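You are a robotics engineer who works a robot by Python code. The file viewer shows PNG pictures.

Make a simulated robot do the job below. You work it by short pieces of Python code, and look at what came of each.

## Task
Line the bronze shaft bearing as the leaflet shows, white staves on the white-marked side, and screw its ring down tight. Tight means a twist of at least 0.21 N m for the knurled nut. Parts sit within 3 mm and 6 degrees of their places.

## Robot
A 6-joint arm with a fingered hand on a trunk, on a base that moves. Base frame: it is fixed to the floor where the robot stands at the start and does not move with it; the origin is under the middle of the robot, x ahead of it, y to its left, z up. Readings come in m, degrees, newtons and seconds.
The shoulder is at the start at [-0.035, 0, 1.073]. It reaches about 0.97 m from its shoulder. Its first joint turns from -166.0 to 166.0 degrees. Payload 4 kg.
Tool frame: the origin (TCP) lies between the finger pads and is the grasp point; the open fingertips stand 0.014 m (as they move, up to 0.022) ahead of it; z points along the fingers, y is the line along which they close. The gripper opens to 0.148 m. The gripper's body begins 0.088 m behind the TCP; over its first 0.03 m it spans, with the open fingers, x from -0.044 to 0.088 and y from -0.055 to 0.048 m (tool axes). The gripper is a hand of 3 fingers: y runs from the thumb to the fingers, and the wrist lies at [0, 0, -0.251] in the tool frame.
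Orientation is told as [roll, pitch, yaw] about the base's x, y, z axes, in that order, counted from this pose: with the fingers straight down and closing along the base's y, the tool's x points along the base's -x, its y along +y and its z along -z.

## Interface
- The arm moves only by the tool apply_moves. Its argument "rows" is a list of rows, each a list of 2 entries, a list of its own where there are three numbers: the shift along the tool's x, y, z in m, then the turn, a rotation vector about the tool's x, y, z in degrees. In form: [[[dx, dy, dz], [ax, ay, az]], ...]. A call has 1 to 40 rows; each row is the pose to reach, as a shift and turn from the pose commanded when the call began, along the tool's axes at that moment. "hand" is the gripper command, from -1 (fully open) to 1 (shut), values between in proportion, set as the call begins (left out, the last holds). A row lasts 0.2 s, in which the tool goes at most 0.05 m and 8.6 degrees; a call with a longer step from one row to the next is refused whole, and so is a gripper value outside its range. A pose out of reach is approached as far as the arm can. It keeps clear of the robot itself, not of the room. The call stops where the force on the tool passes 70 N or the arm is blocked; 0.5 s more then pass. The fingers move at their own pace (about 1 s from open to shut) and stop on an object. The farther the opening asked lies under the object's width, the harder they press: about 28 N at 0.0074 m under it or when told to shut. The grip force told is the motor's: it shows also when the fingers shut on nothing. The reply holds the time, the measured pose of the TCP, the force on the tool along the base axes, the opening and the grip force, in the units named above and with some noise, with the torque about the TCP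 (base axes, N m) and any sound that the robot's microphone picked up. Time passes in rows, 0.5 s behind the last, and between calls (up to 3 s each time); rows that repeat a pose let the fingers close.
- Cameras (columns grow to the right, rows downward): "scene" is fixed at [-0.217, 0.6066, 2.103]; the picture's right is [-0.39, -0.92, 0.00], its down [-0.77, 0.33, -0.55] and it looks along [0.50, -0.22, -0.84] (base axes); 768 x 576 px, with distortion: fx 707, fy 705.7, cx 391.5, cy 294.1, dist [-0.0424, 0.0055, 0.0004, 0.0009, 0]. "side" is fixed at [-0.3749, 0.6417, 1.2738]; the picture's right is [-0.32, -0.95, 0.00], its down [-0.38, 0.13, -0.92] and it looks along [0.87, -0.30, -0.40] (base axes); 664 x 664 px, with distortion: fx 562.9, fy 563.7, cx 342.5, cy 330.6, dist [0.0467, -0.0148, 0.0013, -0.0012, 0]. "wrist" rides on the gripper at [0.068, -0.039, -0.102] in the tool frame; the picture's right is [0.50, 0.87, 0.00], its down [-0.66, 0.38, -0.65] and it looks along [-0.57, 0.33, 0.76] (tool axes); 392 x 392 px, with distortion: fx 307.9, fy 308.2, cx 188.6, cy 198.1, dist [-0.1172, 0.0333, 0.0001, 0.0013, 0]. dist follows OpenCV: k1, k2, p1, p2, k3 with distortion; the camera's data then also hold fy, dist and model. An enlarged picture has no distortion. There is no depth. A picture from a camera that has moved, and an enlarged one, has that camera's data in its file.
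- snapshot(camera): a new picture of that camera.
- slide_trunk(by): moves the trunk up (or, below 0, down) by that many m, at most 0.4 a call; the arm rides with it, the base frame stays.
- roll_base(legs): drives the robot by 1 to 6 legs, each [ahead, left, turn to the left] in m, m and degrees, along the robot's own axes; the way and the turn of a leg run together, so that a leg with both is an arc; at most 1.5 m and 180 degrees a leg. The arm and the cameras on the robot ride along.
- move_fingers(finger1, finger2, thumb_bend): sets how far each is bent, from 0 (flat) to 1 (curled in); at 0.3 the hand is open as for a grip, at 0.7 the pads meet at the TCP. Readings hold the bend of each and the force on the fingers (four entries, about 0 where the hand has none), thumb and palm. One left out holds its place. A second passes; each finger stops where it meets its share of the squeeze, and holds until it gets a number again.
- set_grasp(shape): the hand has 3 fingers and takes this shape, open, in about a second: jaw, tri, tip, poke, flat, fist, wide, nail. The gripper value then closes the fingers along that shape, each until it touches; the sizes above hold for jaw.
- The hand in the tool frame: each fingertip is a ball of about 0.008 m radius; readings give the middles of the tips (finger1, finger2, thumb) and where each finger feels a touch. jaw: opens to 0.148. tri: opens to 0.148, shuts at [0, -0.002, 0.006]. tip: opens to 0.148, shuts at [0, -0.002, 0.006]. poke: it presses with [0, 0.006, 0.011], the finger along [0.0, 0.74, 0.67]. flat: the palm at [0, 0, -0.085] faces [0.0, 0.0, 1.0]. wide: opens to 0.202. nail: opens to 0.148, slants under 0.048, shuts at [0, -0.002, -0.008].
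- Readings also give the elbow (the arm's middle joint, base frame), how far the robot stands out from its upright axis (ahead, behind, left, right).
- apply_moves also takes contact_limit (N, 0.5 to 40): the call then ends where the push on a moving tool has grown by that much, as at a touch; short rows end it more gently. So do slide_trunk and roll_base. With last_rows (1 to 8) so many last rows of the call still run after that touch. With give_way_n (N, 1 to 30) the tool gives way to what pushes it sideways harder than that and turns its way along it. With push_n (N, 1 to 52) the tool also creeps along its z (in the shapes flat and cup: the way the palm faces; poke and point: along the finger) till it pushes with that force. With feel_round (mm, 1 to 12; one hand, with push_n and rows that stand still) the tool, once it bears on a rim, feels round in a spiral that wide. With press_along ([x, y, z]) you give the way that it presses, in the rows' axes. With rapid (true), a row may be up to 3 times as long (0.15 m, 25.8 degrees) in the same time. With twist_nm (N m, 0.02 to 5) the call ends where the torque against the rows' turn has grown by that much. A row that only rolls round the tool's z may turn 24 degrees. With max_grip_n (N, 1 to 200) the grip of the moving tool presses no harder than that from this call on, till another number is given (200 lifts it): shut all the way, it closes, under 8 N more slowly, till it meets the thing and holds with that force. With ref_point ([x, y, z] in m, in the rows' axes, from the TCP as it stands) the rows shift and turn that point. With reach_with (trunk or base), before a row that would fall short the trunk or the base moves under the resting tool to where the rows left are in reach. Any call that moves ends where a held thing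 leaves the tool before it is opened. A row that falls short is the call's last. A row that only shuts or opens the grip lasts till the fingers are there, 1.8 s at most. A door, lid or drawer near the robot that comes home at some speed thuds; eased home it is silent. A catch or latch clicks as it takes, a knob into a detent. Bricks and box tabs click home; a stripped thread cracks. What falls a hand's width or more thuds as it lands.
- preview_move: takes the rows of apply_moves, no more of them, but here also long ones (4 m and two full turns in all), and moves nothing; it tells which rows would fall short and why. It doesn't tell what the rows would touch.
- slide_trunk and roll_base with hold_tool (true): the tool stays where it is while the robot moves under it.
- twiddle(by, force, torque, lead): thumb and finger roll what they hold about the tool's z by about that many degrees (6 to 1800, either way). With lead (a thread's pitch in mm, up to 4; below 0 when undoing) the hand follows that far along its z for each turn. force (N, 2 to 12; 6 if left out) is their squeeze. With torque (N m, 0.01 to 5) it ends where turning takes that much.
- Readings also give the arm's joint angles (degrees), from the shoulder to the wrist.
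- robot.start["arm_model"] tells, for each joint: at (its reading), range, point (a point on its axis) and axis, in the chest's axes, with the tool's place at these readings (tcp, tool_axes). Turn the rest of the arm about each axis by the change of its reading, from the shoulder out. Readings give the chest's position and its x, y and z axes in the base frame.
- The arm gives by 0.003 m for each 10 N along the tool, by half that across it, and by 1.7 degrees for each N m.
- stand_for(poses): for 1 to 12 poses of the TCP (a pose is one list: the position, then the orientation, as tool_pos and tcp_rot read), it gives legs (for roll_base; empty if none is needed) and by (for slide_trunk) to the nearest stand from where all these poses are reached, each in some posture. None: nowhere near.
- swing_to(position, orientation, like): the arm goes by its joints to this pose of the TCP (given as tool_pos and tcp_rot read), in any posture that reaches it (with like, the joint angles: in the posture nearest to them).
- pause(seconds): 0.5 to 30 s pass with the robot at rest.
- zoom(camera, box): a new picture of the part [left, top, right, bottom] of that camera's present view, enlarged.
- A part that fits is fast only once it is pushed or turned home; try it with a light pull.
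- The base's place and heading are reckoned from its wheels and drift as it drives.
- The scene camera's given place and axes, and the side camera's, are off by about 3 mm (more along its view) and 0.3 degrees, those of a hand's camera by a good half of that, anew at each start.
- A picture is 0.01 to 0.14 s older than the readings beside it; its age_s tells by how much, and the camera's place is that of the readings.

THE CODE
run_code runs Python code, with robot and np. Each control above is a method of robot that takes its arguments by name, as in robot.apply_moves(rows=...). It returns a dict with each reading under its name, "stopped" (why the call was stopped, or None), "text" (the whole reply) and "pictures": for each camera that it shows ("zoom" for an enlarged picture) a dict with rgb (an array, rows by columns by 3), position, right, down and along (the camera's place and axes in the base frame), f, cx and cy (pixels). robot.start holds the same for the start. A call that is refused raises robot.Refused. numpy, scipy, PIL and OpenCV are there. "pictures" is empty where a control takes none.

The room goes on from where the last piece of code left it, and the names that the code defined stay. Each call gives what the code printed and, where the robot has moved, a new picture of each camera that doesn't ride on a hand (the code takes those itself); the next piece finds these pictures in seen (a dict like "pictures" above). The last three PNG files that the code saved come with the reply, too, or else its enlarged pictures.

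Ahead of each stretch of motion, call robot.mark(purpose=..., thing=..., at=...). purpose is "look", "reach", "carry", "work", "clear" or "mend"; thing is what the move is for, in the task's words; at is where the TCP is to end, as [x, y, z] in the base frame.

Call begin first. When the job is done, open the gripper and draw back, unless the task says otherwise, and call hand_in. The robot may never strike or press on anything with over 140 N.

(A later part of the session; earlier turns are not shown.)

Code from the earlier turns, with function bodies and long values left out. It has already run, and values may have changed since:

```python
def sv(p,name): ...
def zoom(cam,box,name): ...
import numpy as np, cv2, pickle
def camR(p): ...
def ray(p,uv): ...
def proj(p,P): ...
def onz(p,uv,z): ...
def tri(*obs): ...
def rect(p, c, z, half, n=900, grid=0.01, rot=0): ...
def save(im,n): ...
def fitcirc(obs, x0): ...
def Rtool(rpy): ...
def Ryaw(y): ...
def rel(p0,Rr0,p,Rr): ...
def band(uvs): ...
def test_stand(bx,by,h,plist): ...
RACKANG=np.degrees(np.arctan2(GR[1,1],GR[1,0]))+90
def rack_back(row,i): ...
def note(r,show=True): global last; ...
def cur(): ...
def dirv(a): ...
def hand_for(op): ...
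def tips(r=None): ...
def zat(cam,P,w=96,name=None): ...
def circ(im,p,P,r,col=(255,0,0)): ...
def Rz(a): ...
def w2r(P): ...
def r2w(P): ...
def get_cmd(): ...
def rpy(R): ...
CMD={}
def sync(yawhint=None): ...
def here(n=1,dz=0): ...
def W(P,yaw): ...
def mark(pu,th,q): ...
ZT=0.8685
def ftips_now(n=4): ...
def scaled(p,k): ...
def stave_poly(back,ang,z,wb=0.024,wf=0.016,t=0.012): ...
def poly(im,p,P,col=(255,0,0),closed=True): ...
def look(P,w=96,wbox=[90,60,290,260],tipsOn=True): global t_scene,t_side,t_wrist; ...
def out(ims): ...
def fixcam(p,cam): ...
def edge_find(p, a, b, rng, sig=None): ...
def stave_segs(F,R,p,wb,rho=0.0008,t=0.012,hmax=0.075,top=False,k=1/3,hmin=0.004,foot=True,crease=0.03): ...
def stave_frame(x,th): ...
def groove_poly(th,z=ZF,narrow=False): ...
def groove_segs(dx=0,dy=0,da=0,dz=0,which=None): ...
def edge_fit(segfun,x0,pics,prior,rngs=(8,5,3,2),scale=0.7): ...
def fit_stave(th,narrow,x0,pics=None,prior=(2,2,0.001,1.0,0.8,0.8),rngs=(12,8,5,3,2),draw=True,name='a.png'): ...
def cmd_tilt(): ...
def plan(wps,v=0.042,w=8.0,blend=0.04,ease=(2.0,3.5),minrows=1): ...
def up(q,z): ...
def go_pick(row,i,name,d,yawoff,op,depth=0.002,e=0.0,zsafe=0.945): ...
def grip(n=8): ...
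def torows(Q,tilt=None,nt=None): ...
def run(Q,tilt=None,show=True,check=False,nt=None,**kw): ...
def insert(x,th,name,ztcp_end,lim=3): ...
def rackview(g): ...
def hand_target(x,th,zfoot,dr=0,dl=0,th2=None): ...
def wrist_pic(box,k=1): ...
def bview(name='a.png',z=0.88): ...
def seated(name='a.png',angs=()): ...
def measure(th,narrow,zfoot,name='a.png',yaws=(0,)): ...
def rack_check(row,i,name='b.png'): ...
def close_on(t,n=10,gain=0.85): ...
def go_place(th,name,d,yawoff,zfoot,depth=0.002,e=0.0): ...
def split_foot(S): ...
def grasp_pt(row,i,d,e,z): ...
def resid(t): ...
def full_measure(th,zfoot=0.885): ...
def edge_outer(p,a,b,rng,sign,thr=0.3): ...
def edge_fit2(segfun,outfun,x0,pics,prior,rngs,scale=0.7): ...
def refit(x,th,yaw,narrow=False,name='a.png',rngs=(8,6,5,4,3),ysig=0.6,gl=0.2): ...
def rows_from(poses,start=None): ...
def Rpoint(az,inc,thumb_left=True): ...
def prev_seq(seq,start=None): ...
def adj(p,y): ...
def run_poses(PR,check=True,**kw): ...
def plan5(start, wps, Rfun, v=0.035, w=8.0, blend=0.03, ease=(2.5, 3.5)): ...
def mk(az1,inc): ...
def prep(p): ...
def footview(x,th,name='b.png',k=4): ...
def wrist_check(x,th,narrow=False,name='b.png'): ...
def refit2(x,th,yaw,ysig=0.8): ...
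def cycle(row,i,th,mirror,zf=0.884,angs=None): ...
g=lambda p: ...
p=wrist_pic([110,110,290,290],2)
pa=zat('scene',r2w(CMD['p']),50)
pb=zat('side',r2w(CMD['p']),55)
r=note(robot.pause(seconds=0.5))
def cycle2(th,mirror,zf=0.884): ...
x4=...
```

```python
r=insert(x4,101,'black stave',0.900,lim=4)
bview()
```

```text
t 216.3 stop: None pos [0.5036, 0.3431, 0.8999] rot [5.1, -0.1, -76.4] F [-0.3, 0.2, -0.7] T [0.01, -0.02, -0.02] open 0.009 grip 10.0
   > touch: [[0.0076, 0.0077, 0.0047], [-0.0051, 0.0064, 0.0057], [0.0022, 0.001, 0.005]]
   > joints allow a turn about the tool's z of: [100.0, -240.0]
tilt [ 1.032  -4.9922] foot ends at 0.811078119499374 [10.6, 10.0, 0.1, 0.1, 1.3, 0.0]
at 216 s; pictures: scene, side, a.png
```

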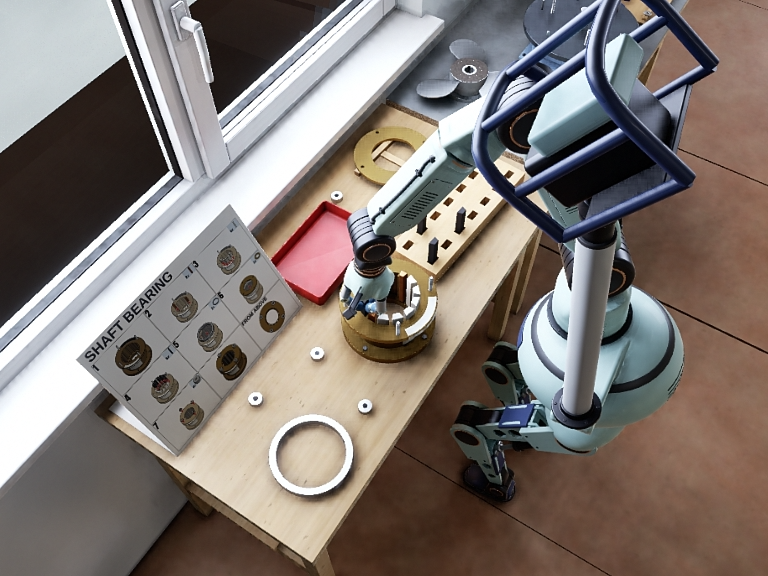

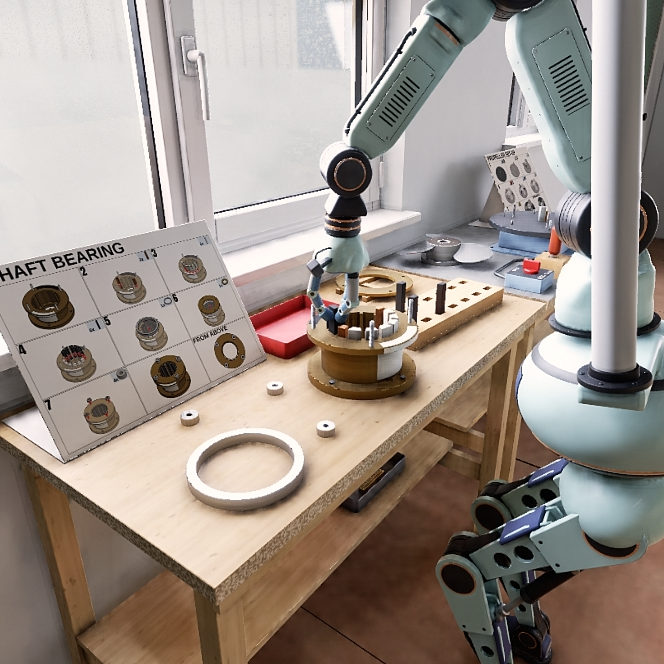

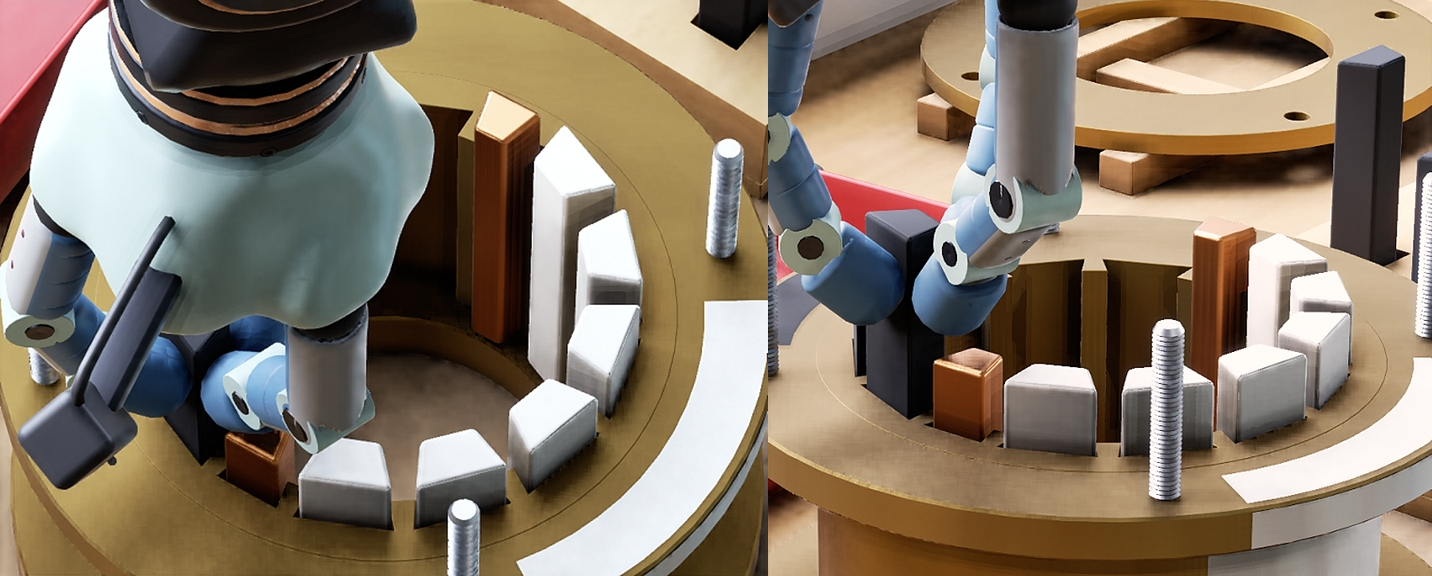

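```python
def close_on(t,n=10,gain=0.85):
    q=here()[0]; d=np.r_[t[:2]*gain/1e3,0]
    if np.linalg.norm(d)>0.0006:
        q[:3]+=CMD['R']@d; Q=np.array([q]*7)
    else: Q=here(2)
    r=run(Q,hand=1,max_grip_n=n); print(r['fingertips'],r['finger forces']); return r
x5=cycle('n',2,21,False,angs=(47.7,74.35,101))
```

```text
t 220.7 stop: None pos [0.6771, 0.0414, 0.8609] rot [-0.1, -0.3, 29.3] F [0.0, 0.0, -0.1] T [-0.01, -0.03, 0.01] open 0.0323 grip 0.0
   > joints allow a turn about the tool's z of: [290.0, -50.0]
20 rows; aim [ 0.6755  0.0404  0.861  29.4618] [[0.0208, 0.0129, 0.0053], [-0.0218, 0.0125, 0.0064], [0.0002, -0.024, 0.0063]]
wrist sees the stave shifted (tool frame, mm) [-0.2371  0.1213] yaw -0.1 (10, 0.62)
off centre [1.2629 0.1135]
t 222.5 stop: None pos [0.6745, 0.0413, 0.8614] rot [-0.1, -0.3, 29.3] F [-0.7, 0.6, -0.9] T [-0.02, 0.05, -0.02] open 0.0106 grip 10.4
   > mean force: [0.05, 0.22, -0.02]
   > touch: [[0.0067, 0.0046, 0.0055], [-0.0066, 0.006, 0.0061], [-0.0026, -0.0028, 0.0044]]
   > joints allow a turn about the tool's z of: [290.0, -50.0]
[[0.012, 0.0046, 0.0053], [-0.0128, 0.0064, 0.0062], [-0.0003, -0.0077, 0.004]] [8.8, 9.7, 0.0, 0.0, 4.8, 0.0]
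t 226.0 stop: None pos [0.5839, 0.3036, 0.9753] rot [0.1, 0.1, 18.0] F [-0.9, 0.7, -1.1] T [0.0, 0.03, 0.02] open 0.0098 grip 10.3
   > touch: [[0.0059, 0.0061, 0.0052], [-0.0078, 0.007, 0.0054], [-0.0021, -0.0018, 0.005]]
   > joints allow a turn about the tool's z of: [220.0, -120.0]
16 rows; aim [ 0.5839  0.3036  0.9755 17.7   ] [[0.0105, 0.0063, 0.0048], [-0.0134, 0.0069, 0.0062], [-0.0003, -0.0077, 0.004]] [11.2, 11.9, 0.0, 0.0, 2.1, 0.0]
stave: foot r 0.37 l -2.72 z 0.8858 yaw -3.7 top r 1.09 l 2.62 (38, 0.35)
wrist: shift [-0.7257  0.2436] yaw -0.0 inset 0.26 (16, 0.35)
final: foot r 0.66 l -2.96 z 0.8856 yaw -1.9 top r 1.22 l 2.60 (39, 0.57)
at 226 s; pictures: scene, side, c.png, b.png, a.png
```

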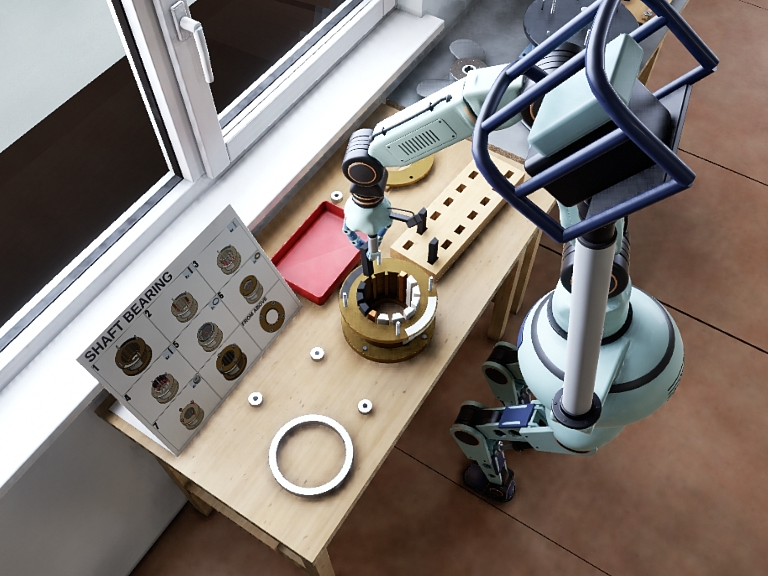

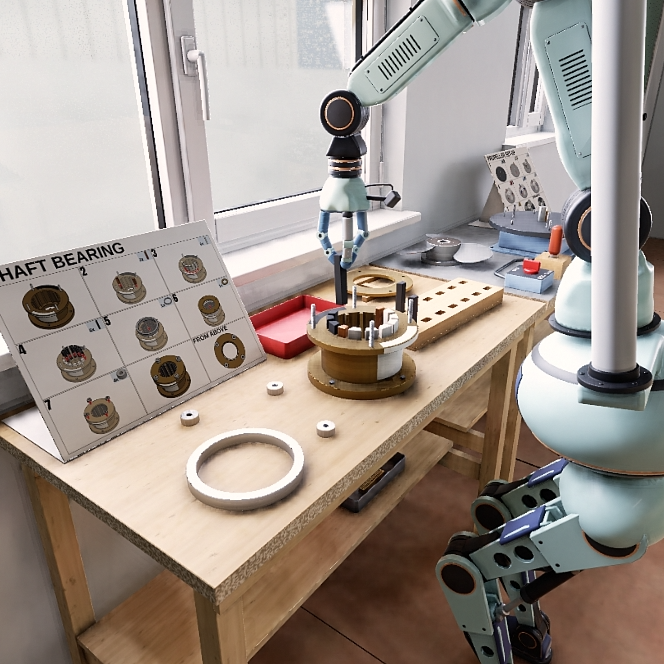

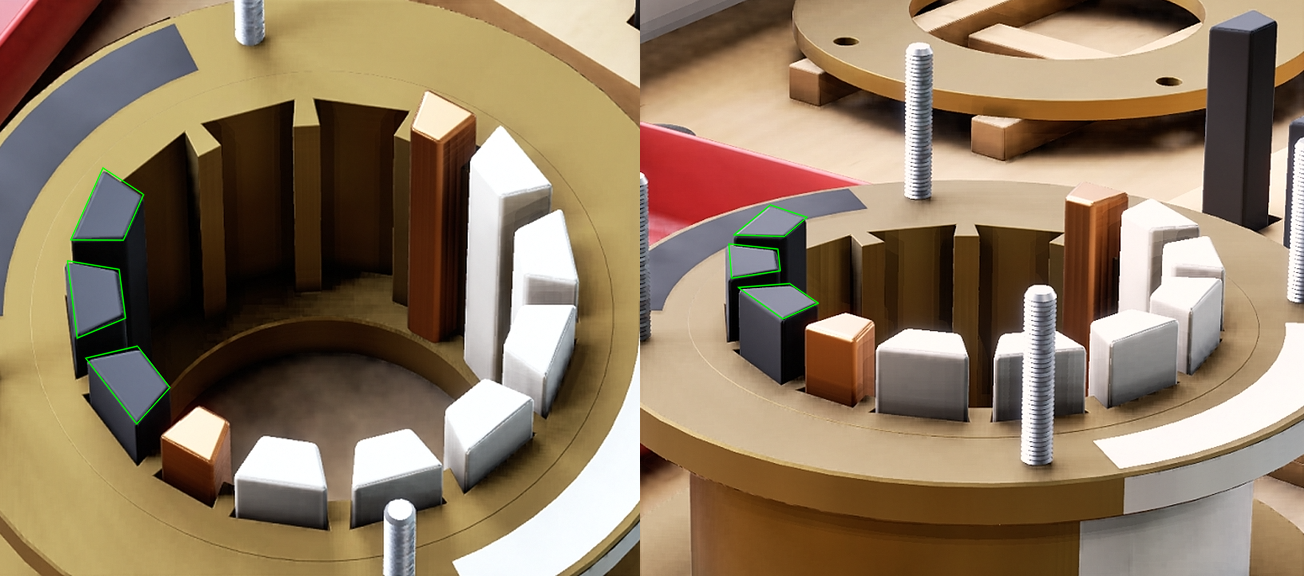

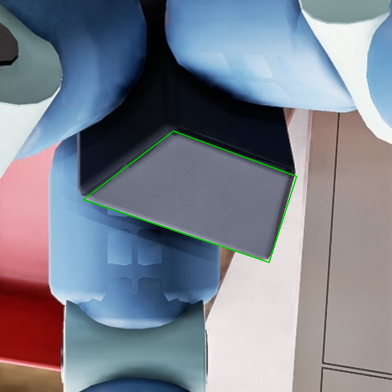

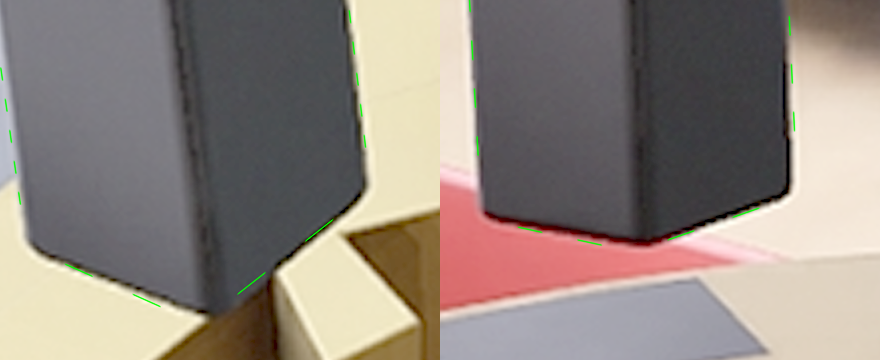

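```python
x5b=refit(x5,21,-3,ysig=2,rngs=(6,5,4,3),gl=0.15); footview(x5b,21,'c.png'); y=wrist_check(x5b,21)
```

```text
refit: foot r 0.26 l -2.81 z 0.8857 yaw -2.6 top r 1.28 l 2.72 glare -0.06 (45, 0.4) foot edges met ['5/8', '8/8']
wrist: shift [-0.8967  0.1555] yaw -0.1 inset 0.24 (16, 0.34)
at 226 s; pictures: a.png, c.png, b.png
```

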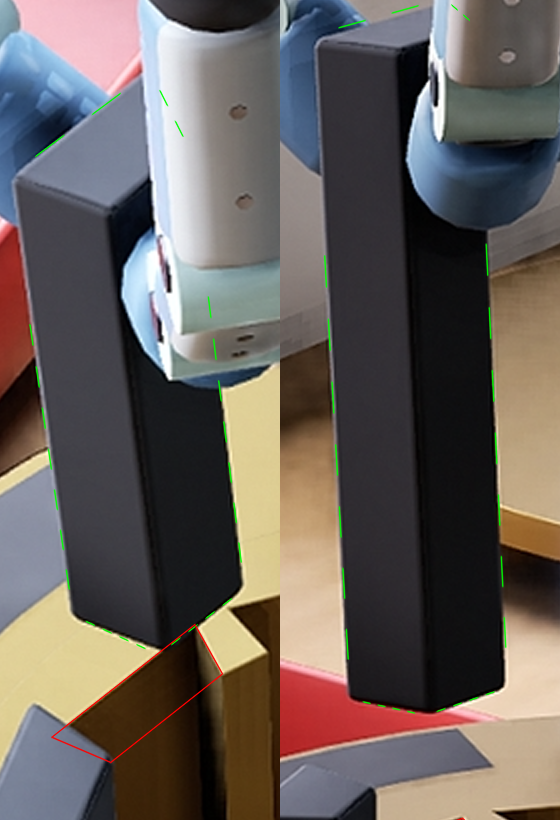

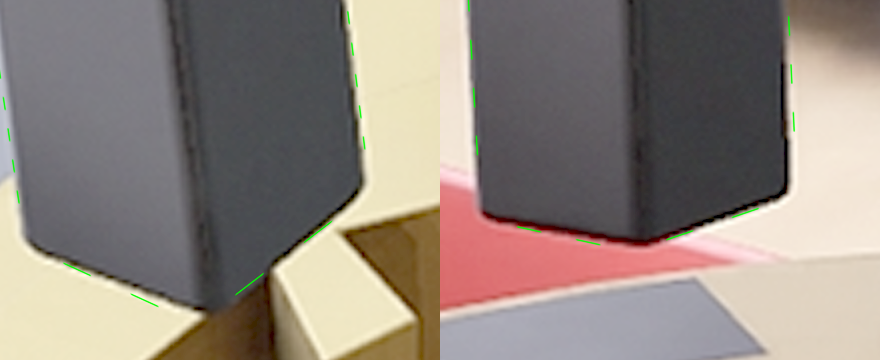

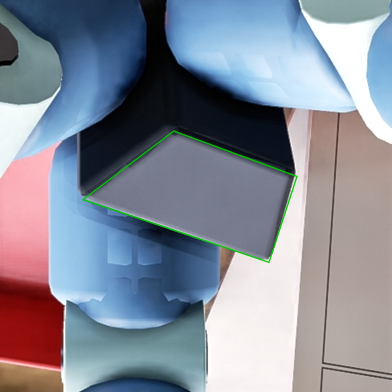

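```python
xx=(x5+x5b)/2; xx[3]=-1.3
r=insert(xx,21,'black stave',0.884,lim=4)
bview()
```

```text
t 230.8 stop: None pos [0.5852, 0.3028, 0.884] rot [3.2, -0.2, 18.9] F [0.3, 0.8, -1.0] T [0.01, 0.03, -0.01] open 0.0104 grip 7.3
   > touch: [[0.0065, 0.0062, 0.0052], [-0.0067, 0.0069, 0.0051], [-0.0024, -0.0028, 0.0043]]
   > joints allow a turn about the tool's z of: [230.0, -110.0]
tilt [3.1116 0.7724] foot ends at 0.7940343873845881 [8.3, 9.0, 0.0, 0.0, 0.6, 0.1]
at 231 s; pictures: scene, side, a.png
```

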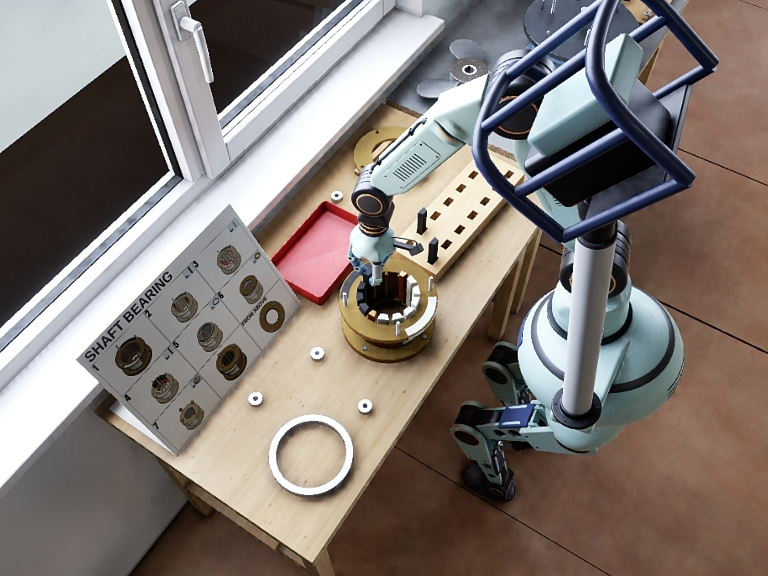

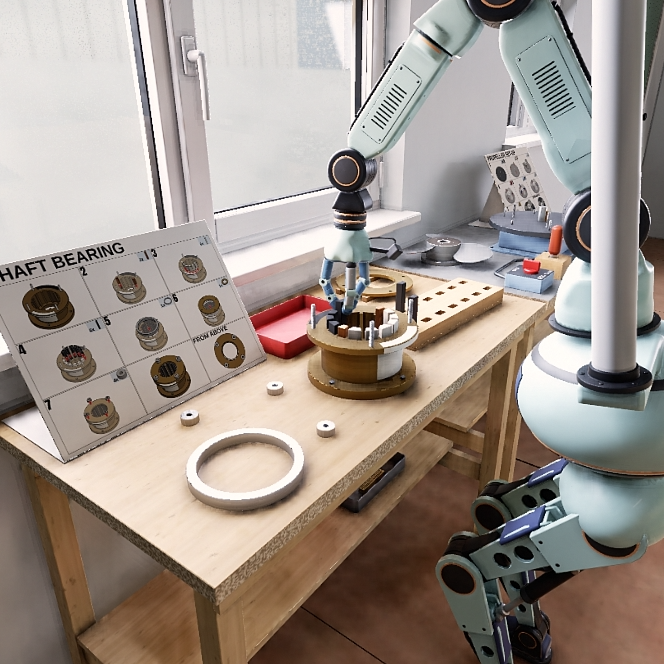

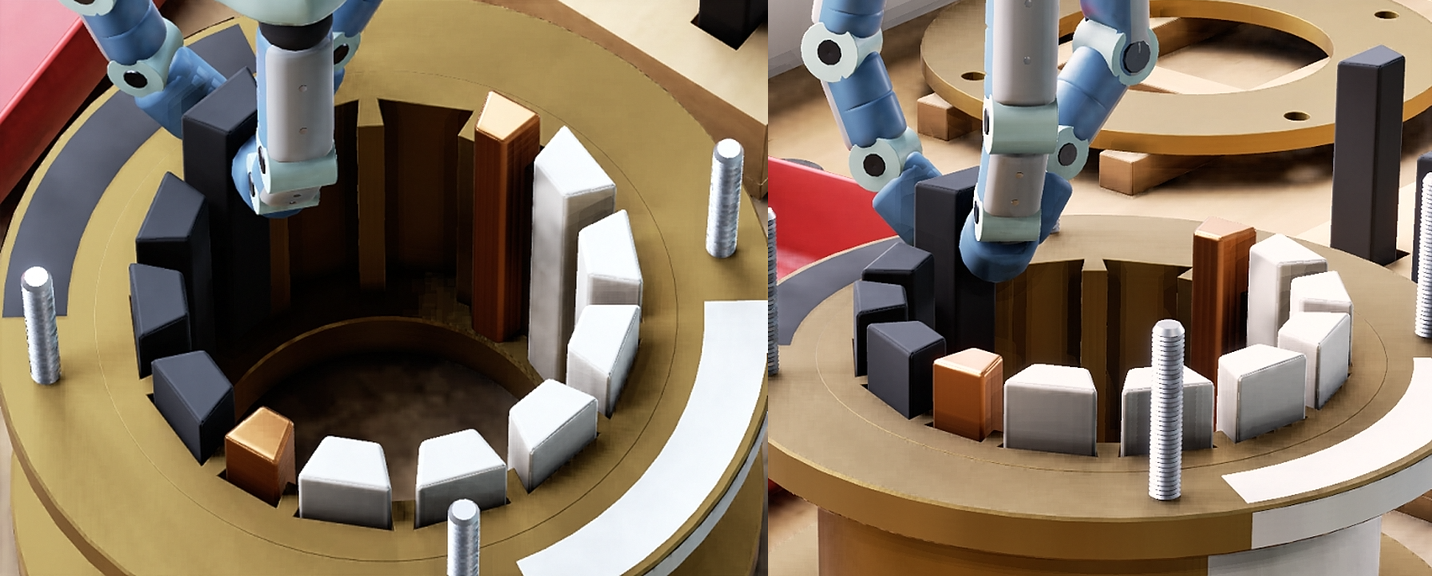

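```python
x6=cycle('f',1,-5.65,False,angs=(21,47.7,74.35,101))
```

```text
t 233.7 stop: None pos [0.7097, 0.1245, 0.8603] rot [0.0, 0.1, 29.4] F [-0.2, 0.1, -0.3] T [-0.02, 0.02, 0.0] open 0.0343 grip 0.0
   > joints allow a turn about the tool's z of: [270.0, -70.0]
13 rows; aim [ 0.709   0.1224  0.861  29.4618] [[0.0227, 0.0129, 0.0061], [-0.0226, 0.0125, 0.0058], [-0.0001, -0.0236, 0.0059]]
wrist sees the stave shifted (tool frame, mm) [-1.1292  0.3266] yaw -0.5 (10, 0.44)
off centre [0.3708 0.3188]
t 235.8 stop: None pos [0.7097, 0.1244, 0.8605] rot [0.0, 0.0, 29.4] F [-0.1, 0.4, 1.1] T [0.01, 0.0, 0.0] open 0.0119 grip 10.3
   > mean force: [-0.07, 0.04, 0.13]
   > touch: [[0.0074, 0.0051, 0.0044], [-0.0066, 0.0058, 0.0046], [-0.0026, -0.0041, 0.0034]]
   > joints allow a turn about the tool's z of: [270.0, -70.0]
[[0.0132, 0.005, 0.0045], [-0.0115, 0.005, 0.0052], [-0.0001, -0.0092, 0.0041]] [8.3, 9.0, 0.1, 0.0, 5.2, 0.0]
t 237.0 stop: stopped in row 4: the held thing left the tool; the commanded pose is now the measured one pos [0.711, 0.1239, 0.8874] rot [0.0, 0.1, 29.4] F [-0.1, 0.8, 0.1] T [-0.04, 0.01, -0.03] open 0.0083 grip 9.6
   > joints allow a turn about the tool's z of: [270.0, -70.0]
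   > stopped in row 4: the held thing left the tool; the commanded pose is now the measured one
14 rows; aim [ 0.5842  0.2762  0.9755 -8.95  ] [[0.0082, 0.0026, 0.0033], [-0.0078, 0.0032, 0.004], [-0.0003, -0.0042, 0.0019]] [0.1, 0.1, 0.0, 0.0, 0.0, 0.0]
at 237 s; pictures: scene, side, c.png, b.png
```

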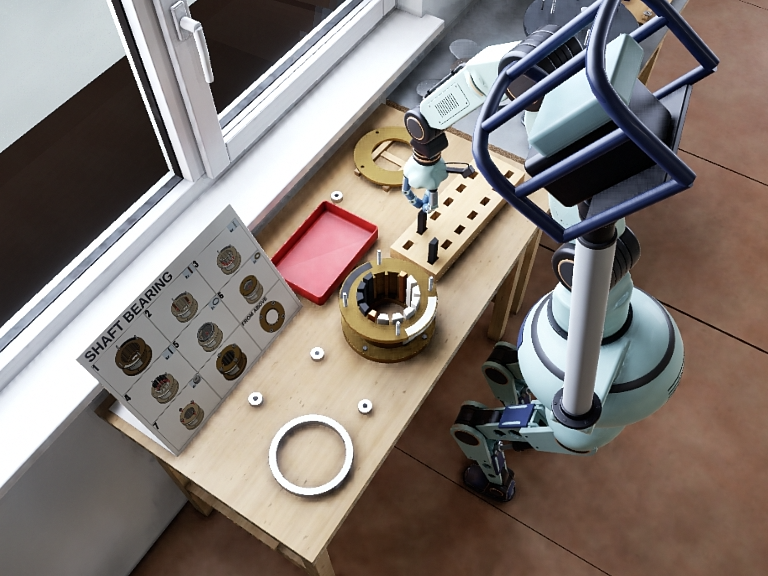

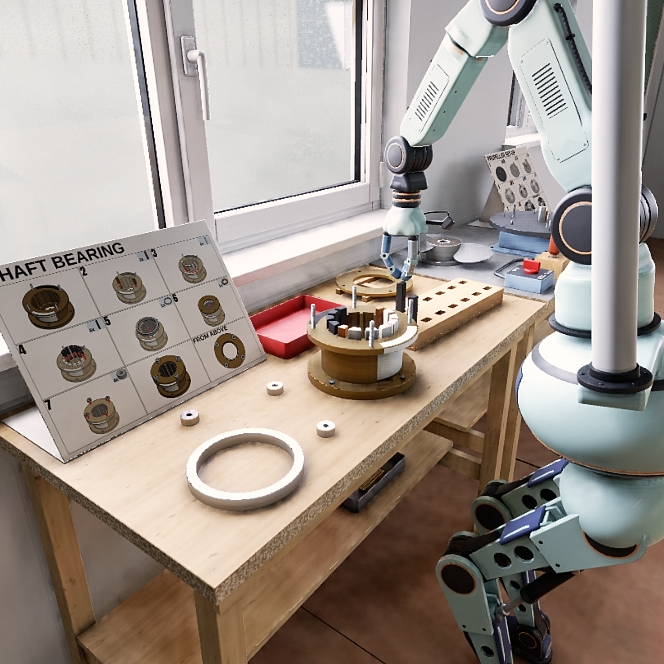

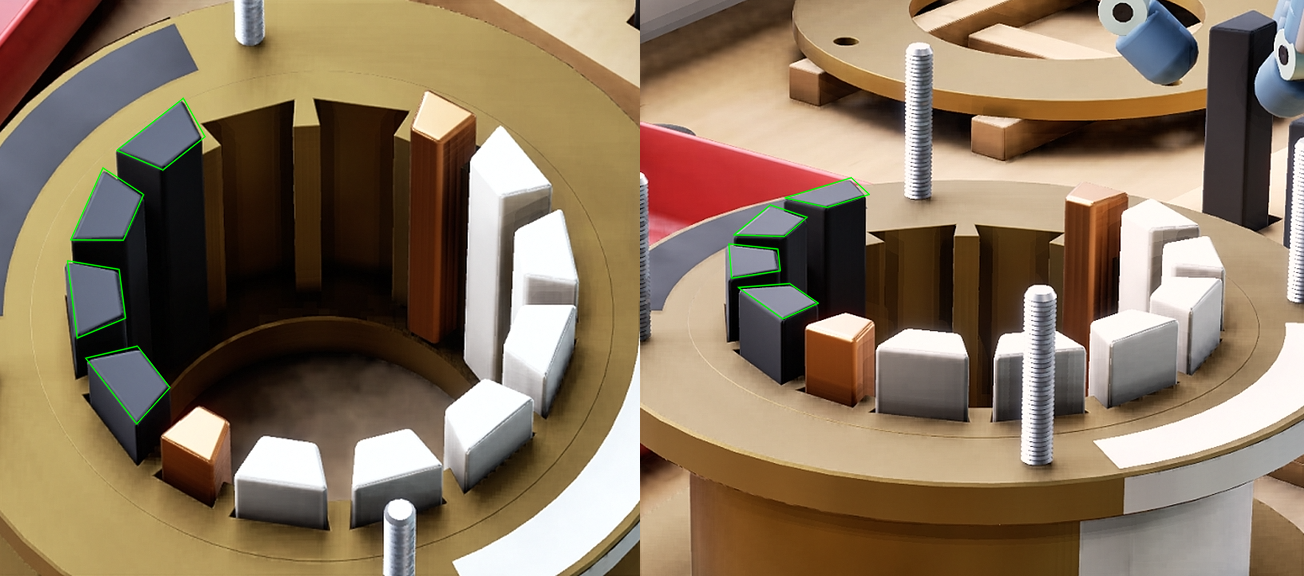

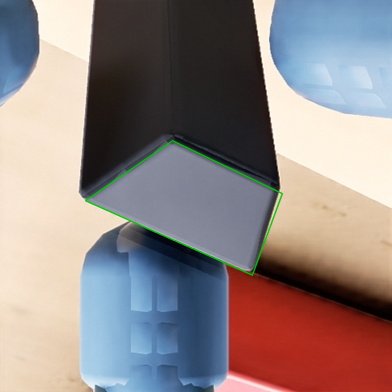

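```python
gp=grasp_pt('f',1,0.0065,0,ZT); print(gp)
ims=[]
for c,w in (('scene',70),('side',70)):
    p=fixcam(zat(c,gp-[0,0,0.025],w),c); im=g(p).copy()
    poly(im,p,stave_poly(grasp_pt('f',1,0,0,ZT)[:2],RACKANG,ZT,0.024,0.0152,0.013),(0,255,0))
    ims.append(im)
save(np.hstack([ims[0],ims[1][44:620]]),'a.png')
p=robot.snapshot(camera='wrist')['pictures']['wrist']; save(cv2.resize(g(p),None,fx=2,fy=2,interpolation=cv2.INTER_CUBIC),'b.png')
```

```text
[0.7034 0.1358 0.8685]
at 237 s; pictures: a.png, b.png
```

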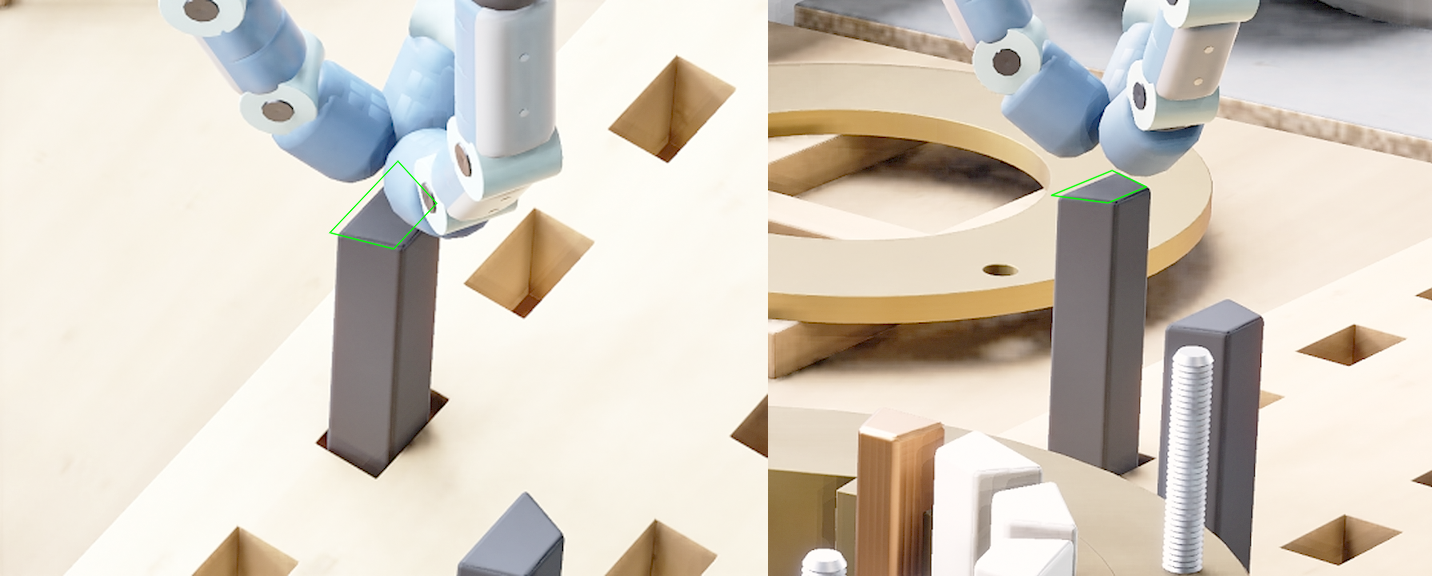

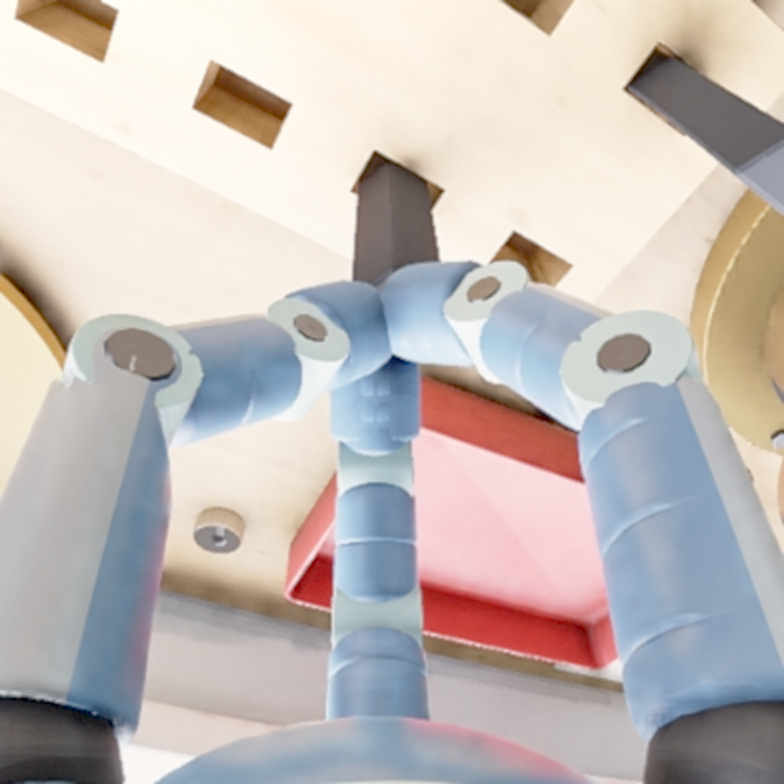

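```python
gq=W(grasp_pt('f',1,0.0065,-0.0058,ZT-0.009),RACKANG); q0=here()[0]; print(q0,gq)
mark('mend','black stave',gq)
Q=np.array([q0,q0+[0,0,0.0005,0]]+[q0+(gq-q0)*f for f in (0.15,0.5,0.85,1.0)])
r=run(Q,hand=hand_for(0.033)); print(r['fingertips'])
t=rack_check('f',1);d=resid(t);print('off centre',d[:2])
```

```text
[ 0.7101  0.123   0.8875 29.3321] [ 0.709   0.1224  0.859  29.4618]
t 239.3 stop: None pos [0.7082, 0.1225, 0.8595] rot [0.0, 0.0, 29.4] F [0.5, 0.0, -0.1] T [-0.01, -0.02, 0.03] open 0.0323 grip 0.1
   > joints allow a turn about the tool's z of: [270.0, -70.0]
[[0.0214, 0.0123, 0.0057], [-0.0207, 0.0117, 0.0058], [-0.0002, -0.025, 0.0059]]
wrist sees the stave shifted (tool frame, mm) [-0.9662  0.5205] yaw 0.0 (10, 0.23)
off centre [0.5338 0.5127]
at 239 s; pictures: scene, side, b.png
```

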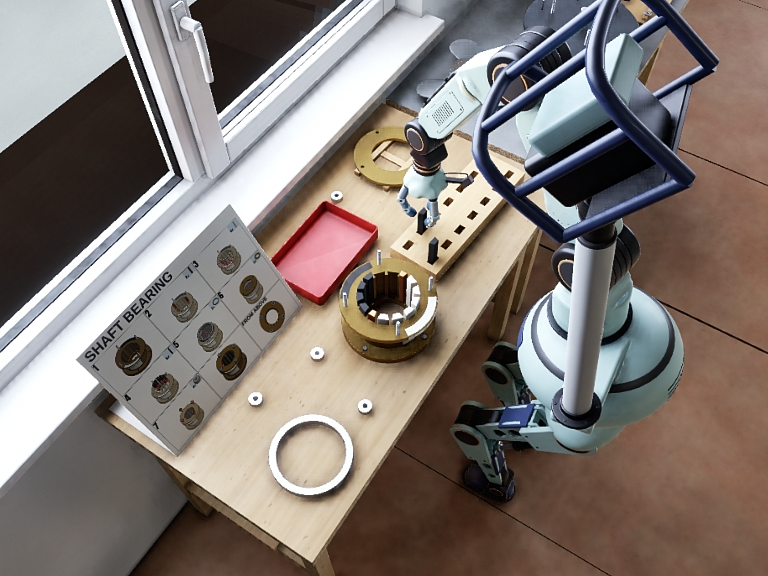

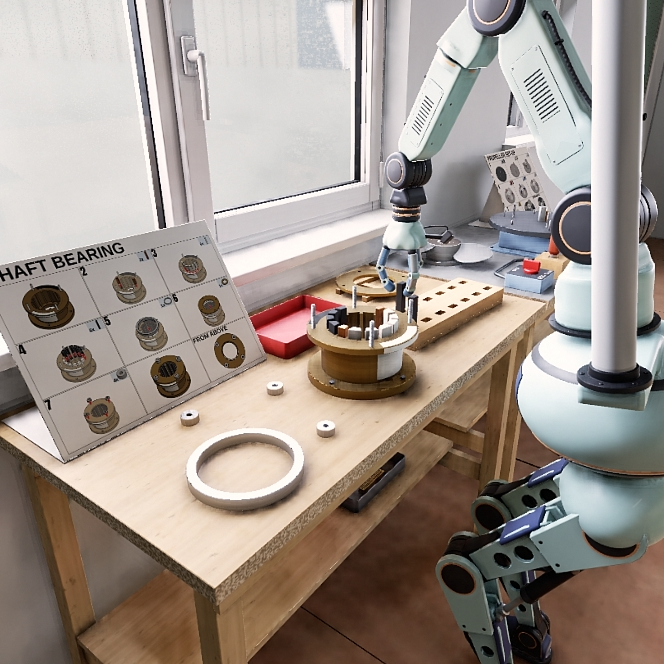

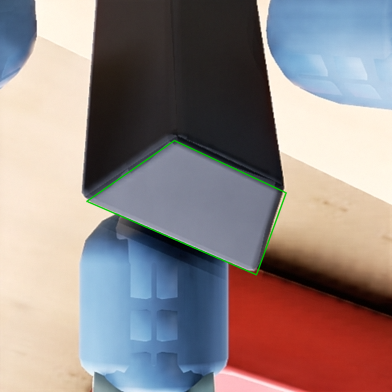

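```python
r=close_on(np.array([0.8,0.9]))
if min(r['finger forces'][:2])>4:
    q0=here()[0]; Q=np.array([q0+[0,0,z,0] for z in (0.002,0.006,0.011,0.016,0.021,0.026,0.031,0.036)])
    mark('carry','black stave',Q[-1])
    r=run(Q,contact_limit=4); print(r['fingertips'],r['finger forces'])
ims=[]
for c,w in (('scene',80),('side',80)):
    p=fixcam(zat(c,gp-[0,0,0.015],w),c); ims.append(g(p))
save(np.hstack([ims[0],ims[1][44:620]]),'a.png')
```

```text
t 241.2 stop: None pos [0.7069, 0.123, 0.8587] rot [0.0, 0.0, 29.4] F [0.7, -0.5, 0.1] T [0.02, 0.0, -0.01] open 0.0113 grip 10.0
   > mean force: [-0.18, 0.26, 0.28]
   > touch: [[0.0066, 0.0029, 0.0041], [-0.008, 0.0052, 0.0046], [-0.0017, -0.002, 0.0041]]
   > joints allow a turn about the tool's z of: [270.0, -70.0]
[[0.0121, 0.0023, 0.0054], [-0.0135, 0.0045, 0.0046], [0.0005, -0.0069, 0.0037]] [8.8, 9.6, 0.1, 0.0, 3.1, 0.0]
t 243.2 stop: None pos [0.7077, 0.1226, 0.8955] rot [0.0, 0.0, 29.4] F [0.0, 0.0, -0.5] T [0.0, 0.0, -0.01] open 0.0102 grip 10.2
   > touch: [[0.0068, 0.0052, 0.0052], [-0.008, 0.0065, 0.0052], [-0.0017, -0.002, 0.0037]]
   > joints allow a turn about the tool's z of: [270.0, -70.0]
[[0.0111, 0.0034, 0.0057], [-0.0132, 0.0051, 0.0047], [-0.0004, -0.0071, 0.0046]] [11.1, 11.5, 0.0, 0.0, 0.8, 0.0]
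at 243 s; pictures: scene, side, a.png
```

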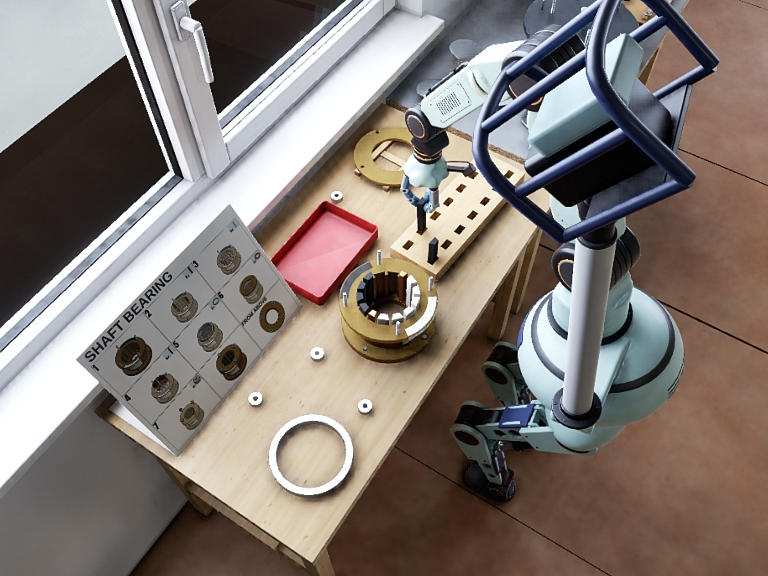

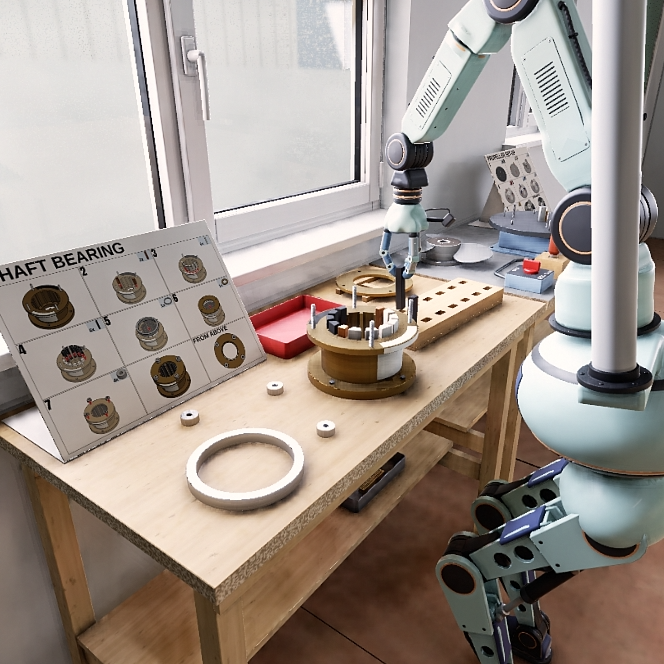

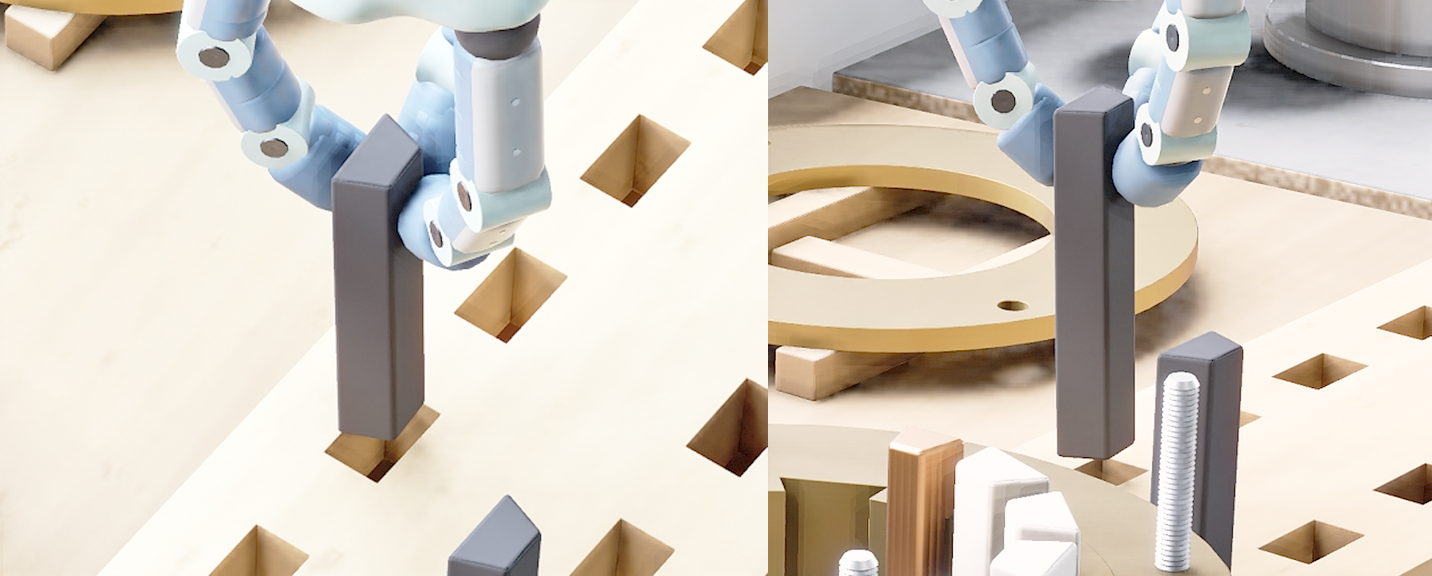

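```python
def cycle2(th,mirror,zf=0.884,depth=0.008):
    s=1 if mirror else -1; yo=-180 if mirror else 0
    r=go_place(th,'black stave',0.0065,yo+(2.5 if mirror else -3),zf,depth=depth,e=s*0.007)
    if r['stopped']: return None
    x=measure(th,False,zf+0.001,yaws=(-4,0,4)); y=wrist_check(x,th); x=refit2(x,th,(y[2]+x[3])/2); footview(x,th,'c.png'); return x
x6=cycle2(-5.65,False,depth=0.0095)
```

```text
t 246.3 stop: None pos [0.5847, 0.2771, 0.9742] rot [-0.1, 0.0, -9.2] F [1.1, 0.3, -0.7] T [0.04, -0.01, 0.01] open 0.0112 grip 10.4
   > touch: [[0.0054, 0.0037, 0.005], [-0.0076, 0.0047, 0.0049], [-0.0007, -0.0013, 0.0044]]
   > joints allow a turn about the tool's z of: [200.0, -140.0]
13 rows; aim [ 0.5842  0.2762  0.974  -8.95  ] [[0.0125, 0.0038, 0.0058], [-0.0132, 0.0051, 0.0047], [-0.0005, -0.0071, 0.0033]] [8.8, 9.2, 0.0, 0.1, 3.3, 0.0]
stave: foot r -1.23 l -5.63 z 0.8872 yaw -0.3 top r 1.81 l 3.57 (37, 0.35)
wrist: shift [-2.2371 -0.3678] yaw 3.1 inset 0.22 (16, 0.32)
final: foot r -1.18 l -5.74 z 0.8871 yaw 0.8 top r 1.59 l 3.52 (36, 0.26)
at 246 s; pictures: scene, side, a.png, b.png, c.png
```

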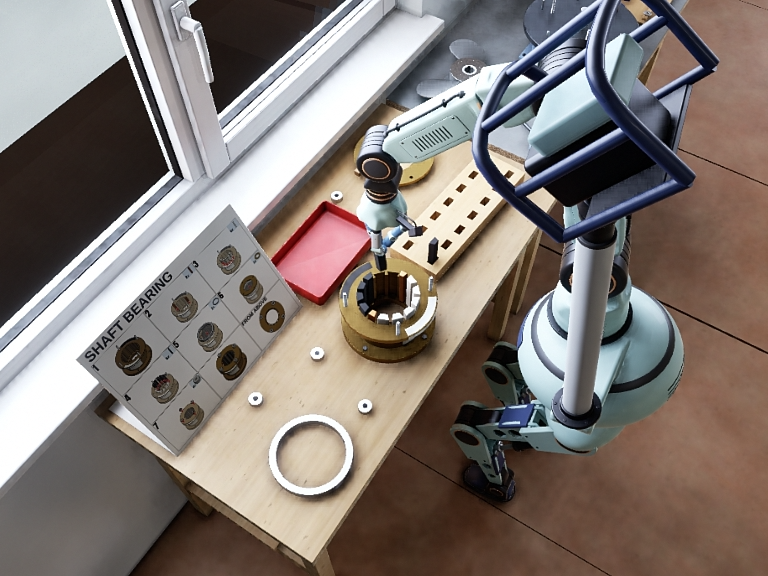

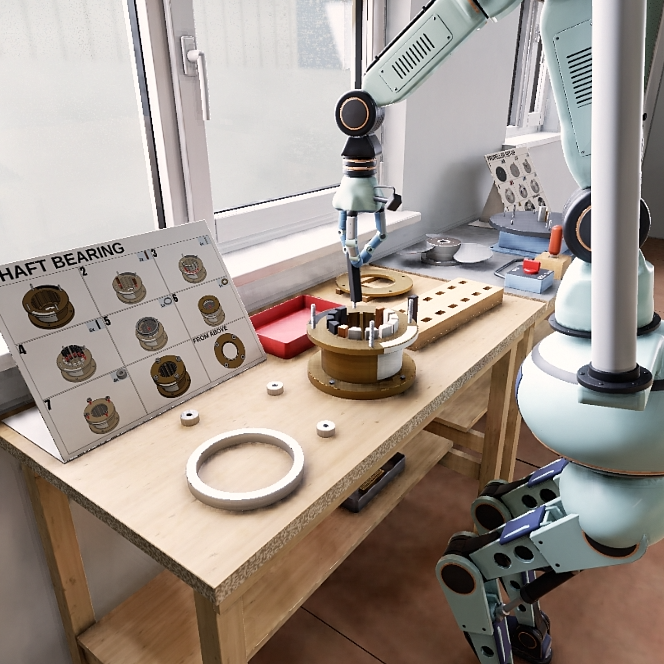

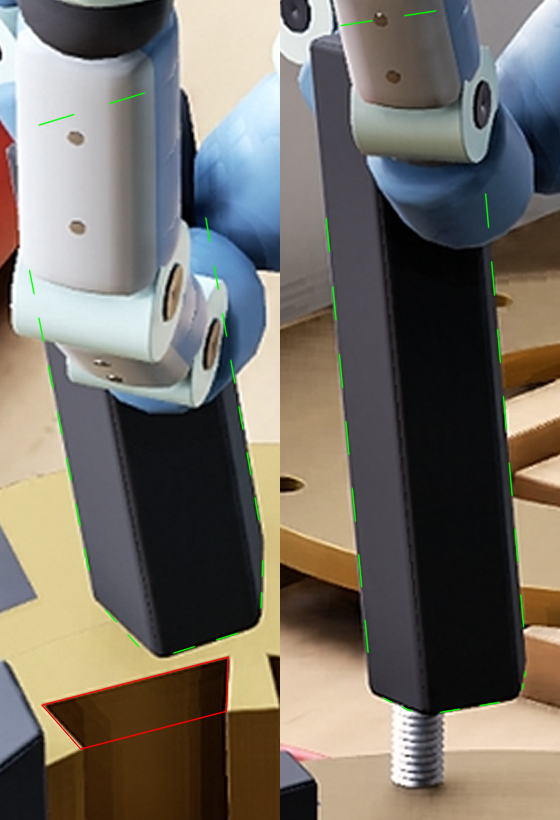

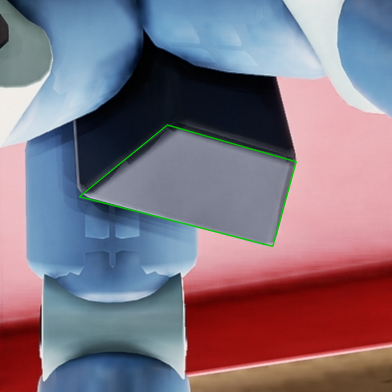

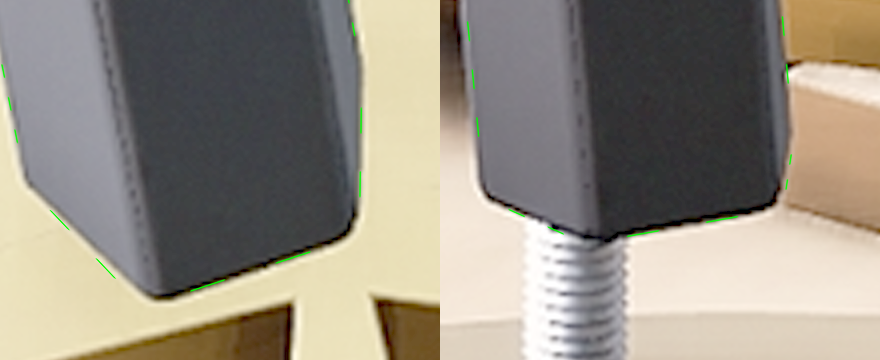

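```python
xx=x6.copy(); xx[3]=1.5; xx[4]=0.9; xx[0]=-1.05
r=insert(xx,-5.65,'black stave',0.890,lim=4)
bview()
```

```text
t 250.8 stop: None pos [0.5825, 0.2764, 0.8903] rot [5.1, -0.8, -10.3] F [0.1, 0.5, -0.6] T [0.01, 0.01, 0.03] open 0.0104 grip 9.9
   > touch: [[0.0061, 0.0037, 0.0046], [-0.0083, 0.0067, 0.0051], [-0.0016, -0.0005, 0.0036]]
   > joints allow a turn about the tool's z of: [200.0, -140.0]
tilt [ 5.1033 -1.7872] foot ends at 0.8031536303029542 [10.6, 12.7, 0.0, 0.0, 1.7, 0.1]
at 251 s; pictures: scene, side, a.png
```

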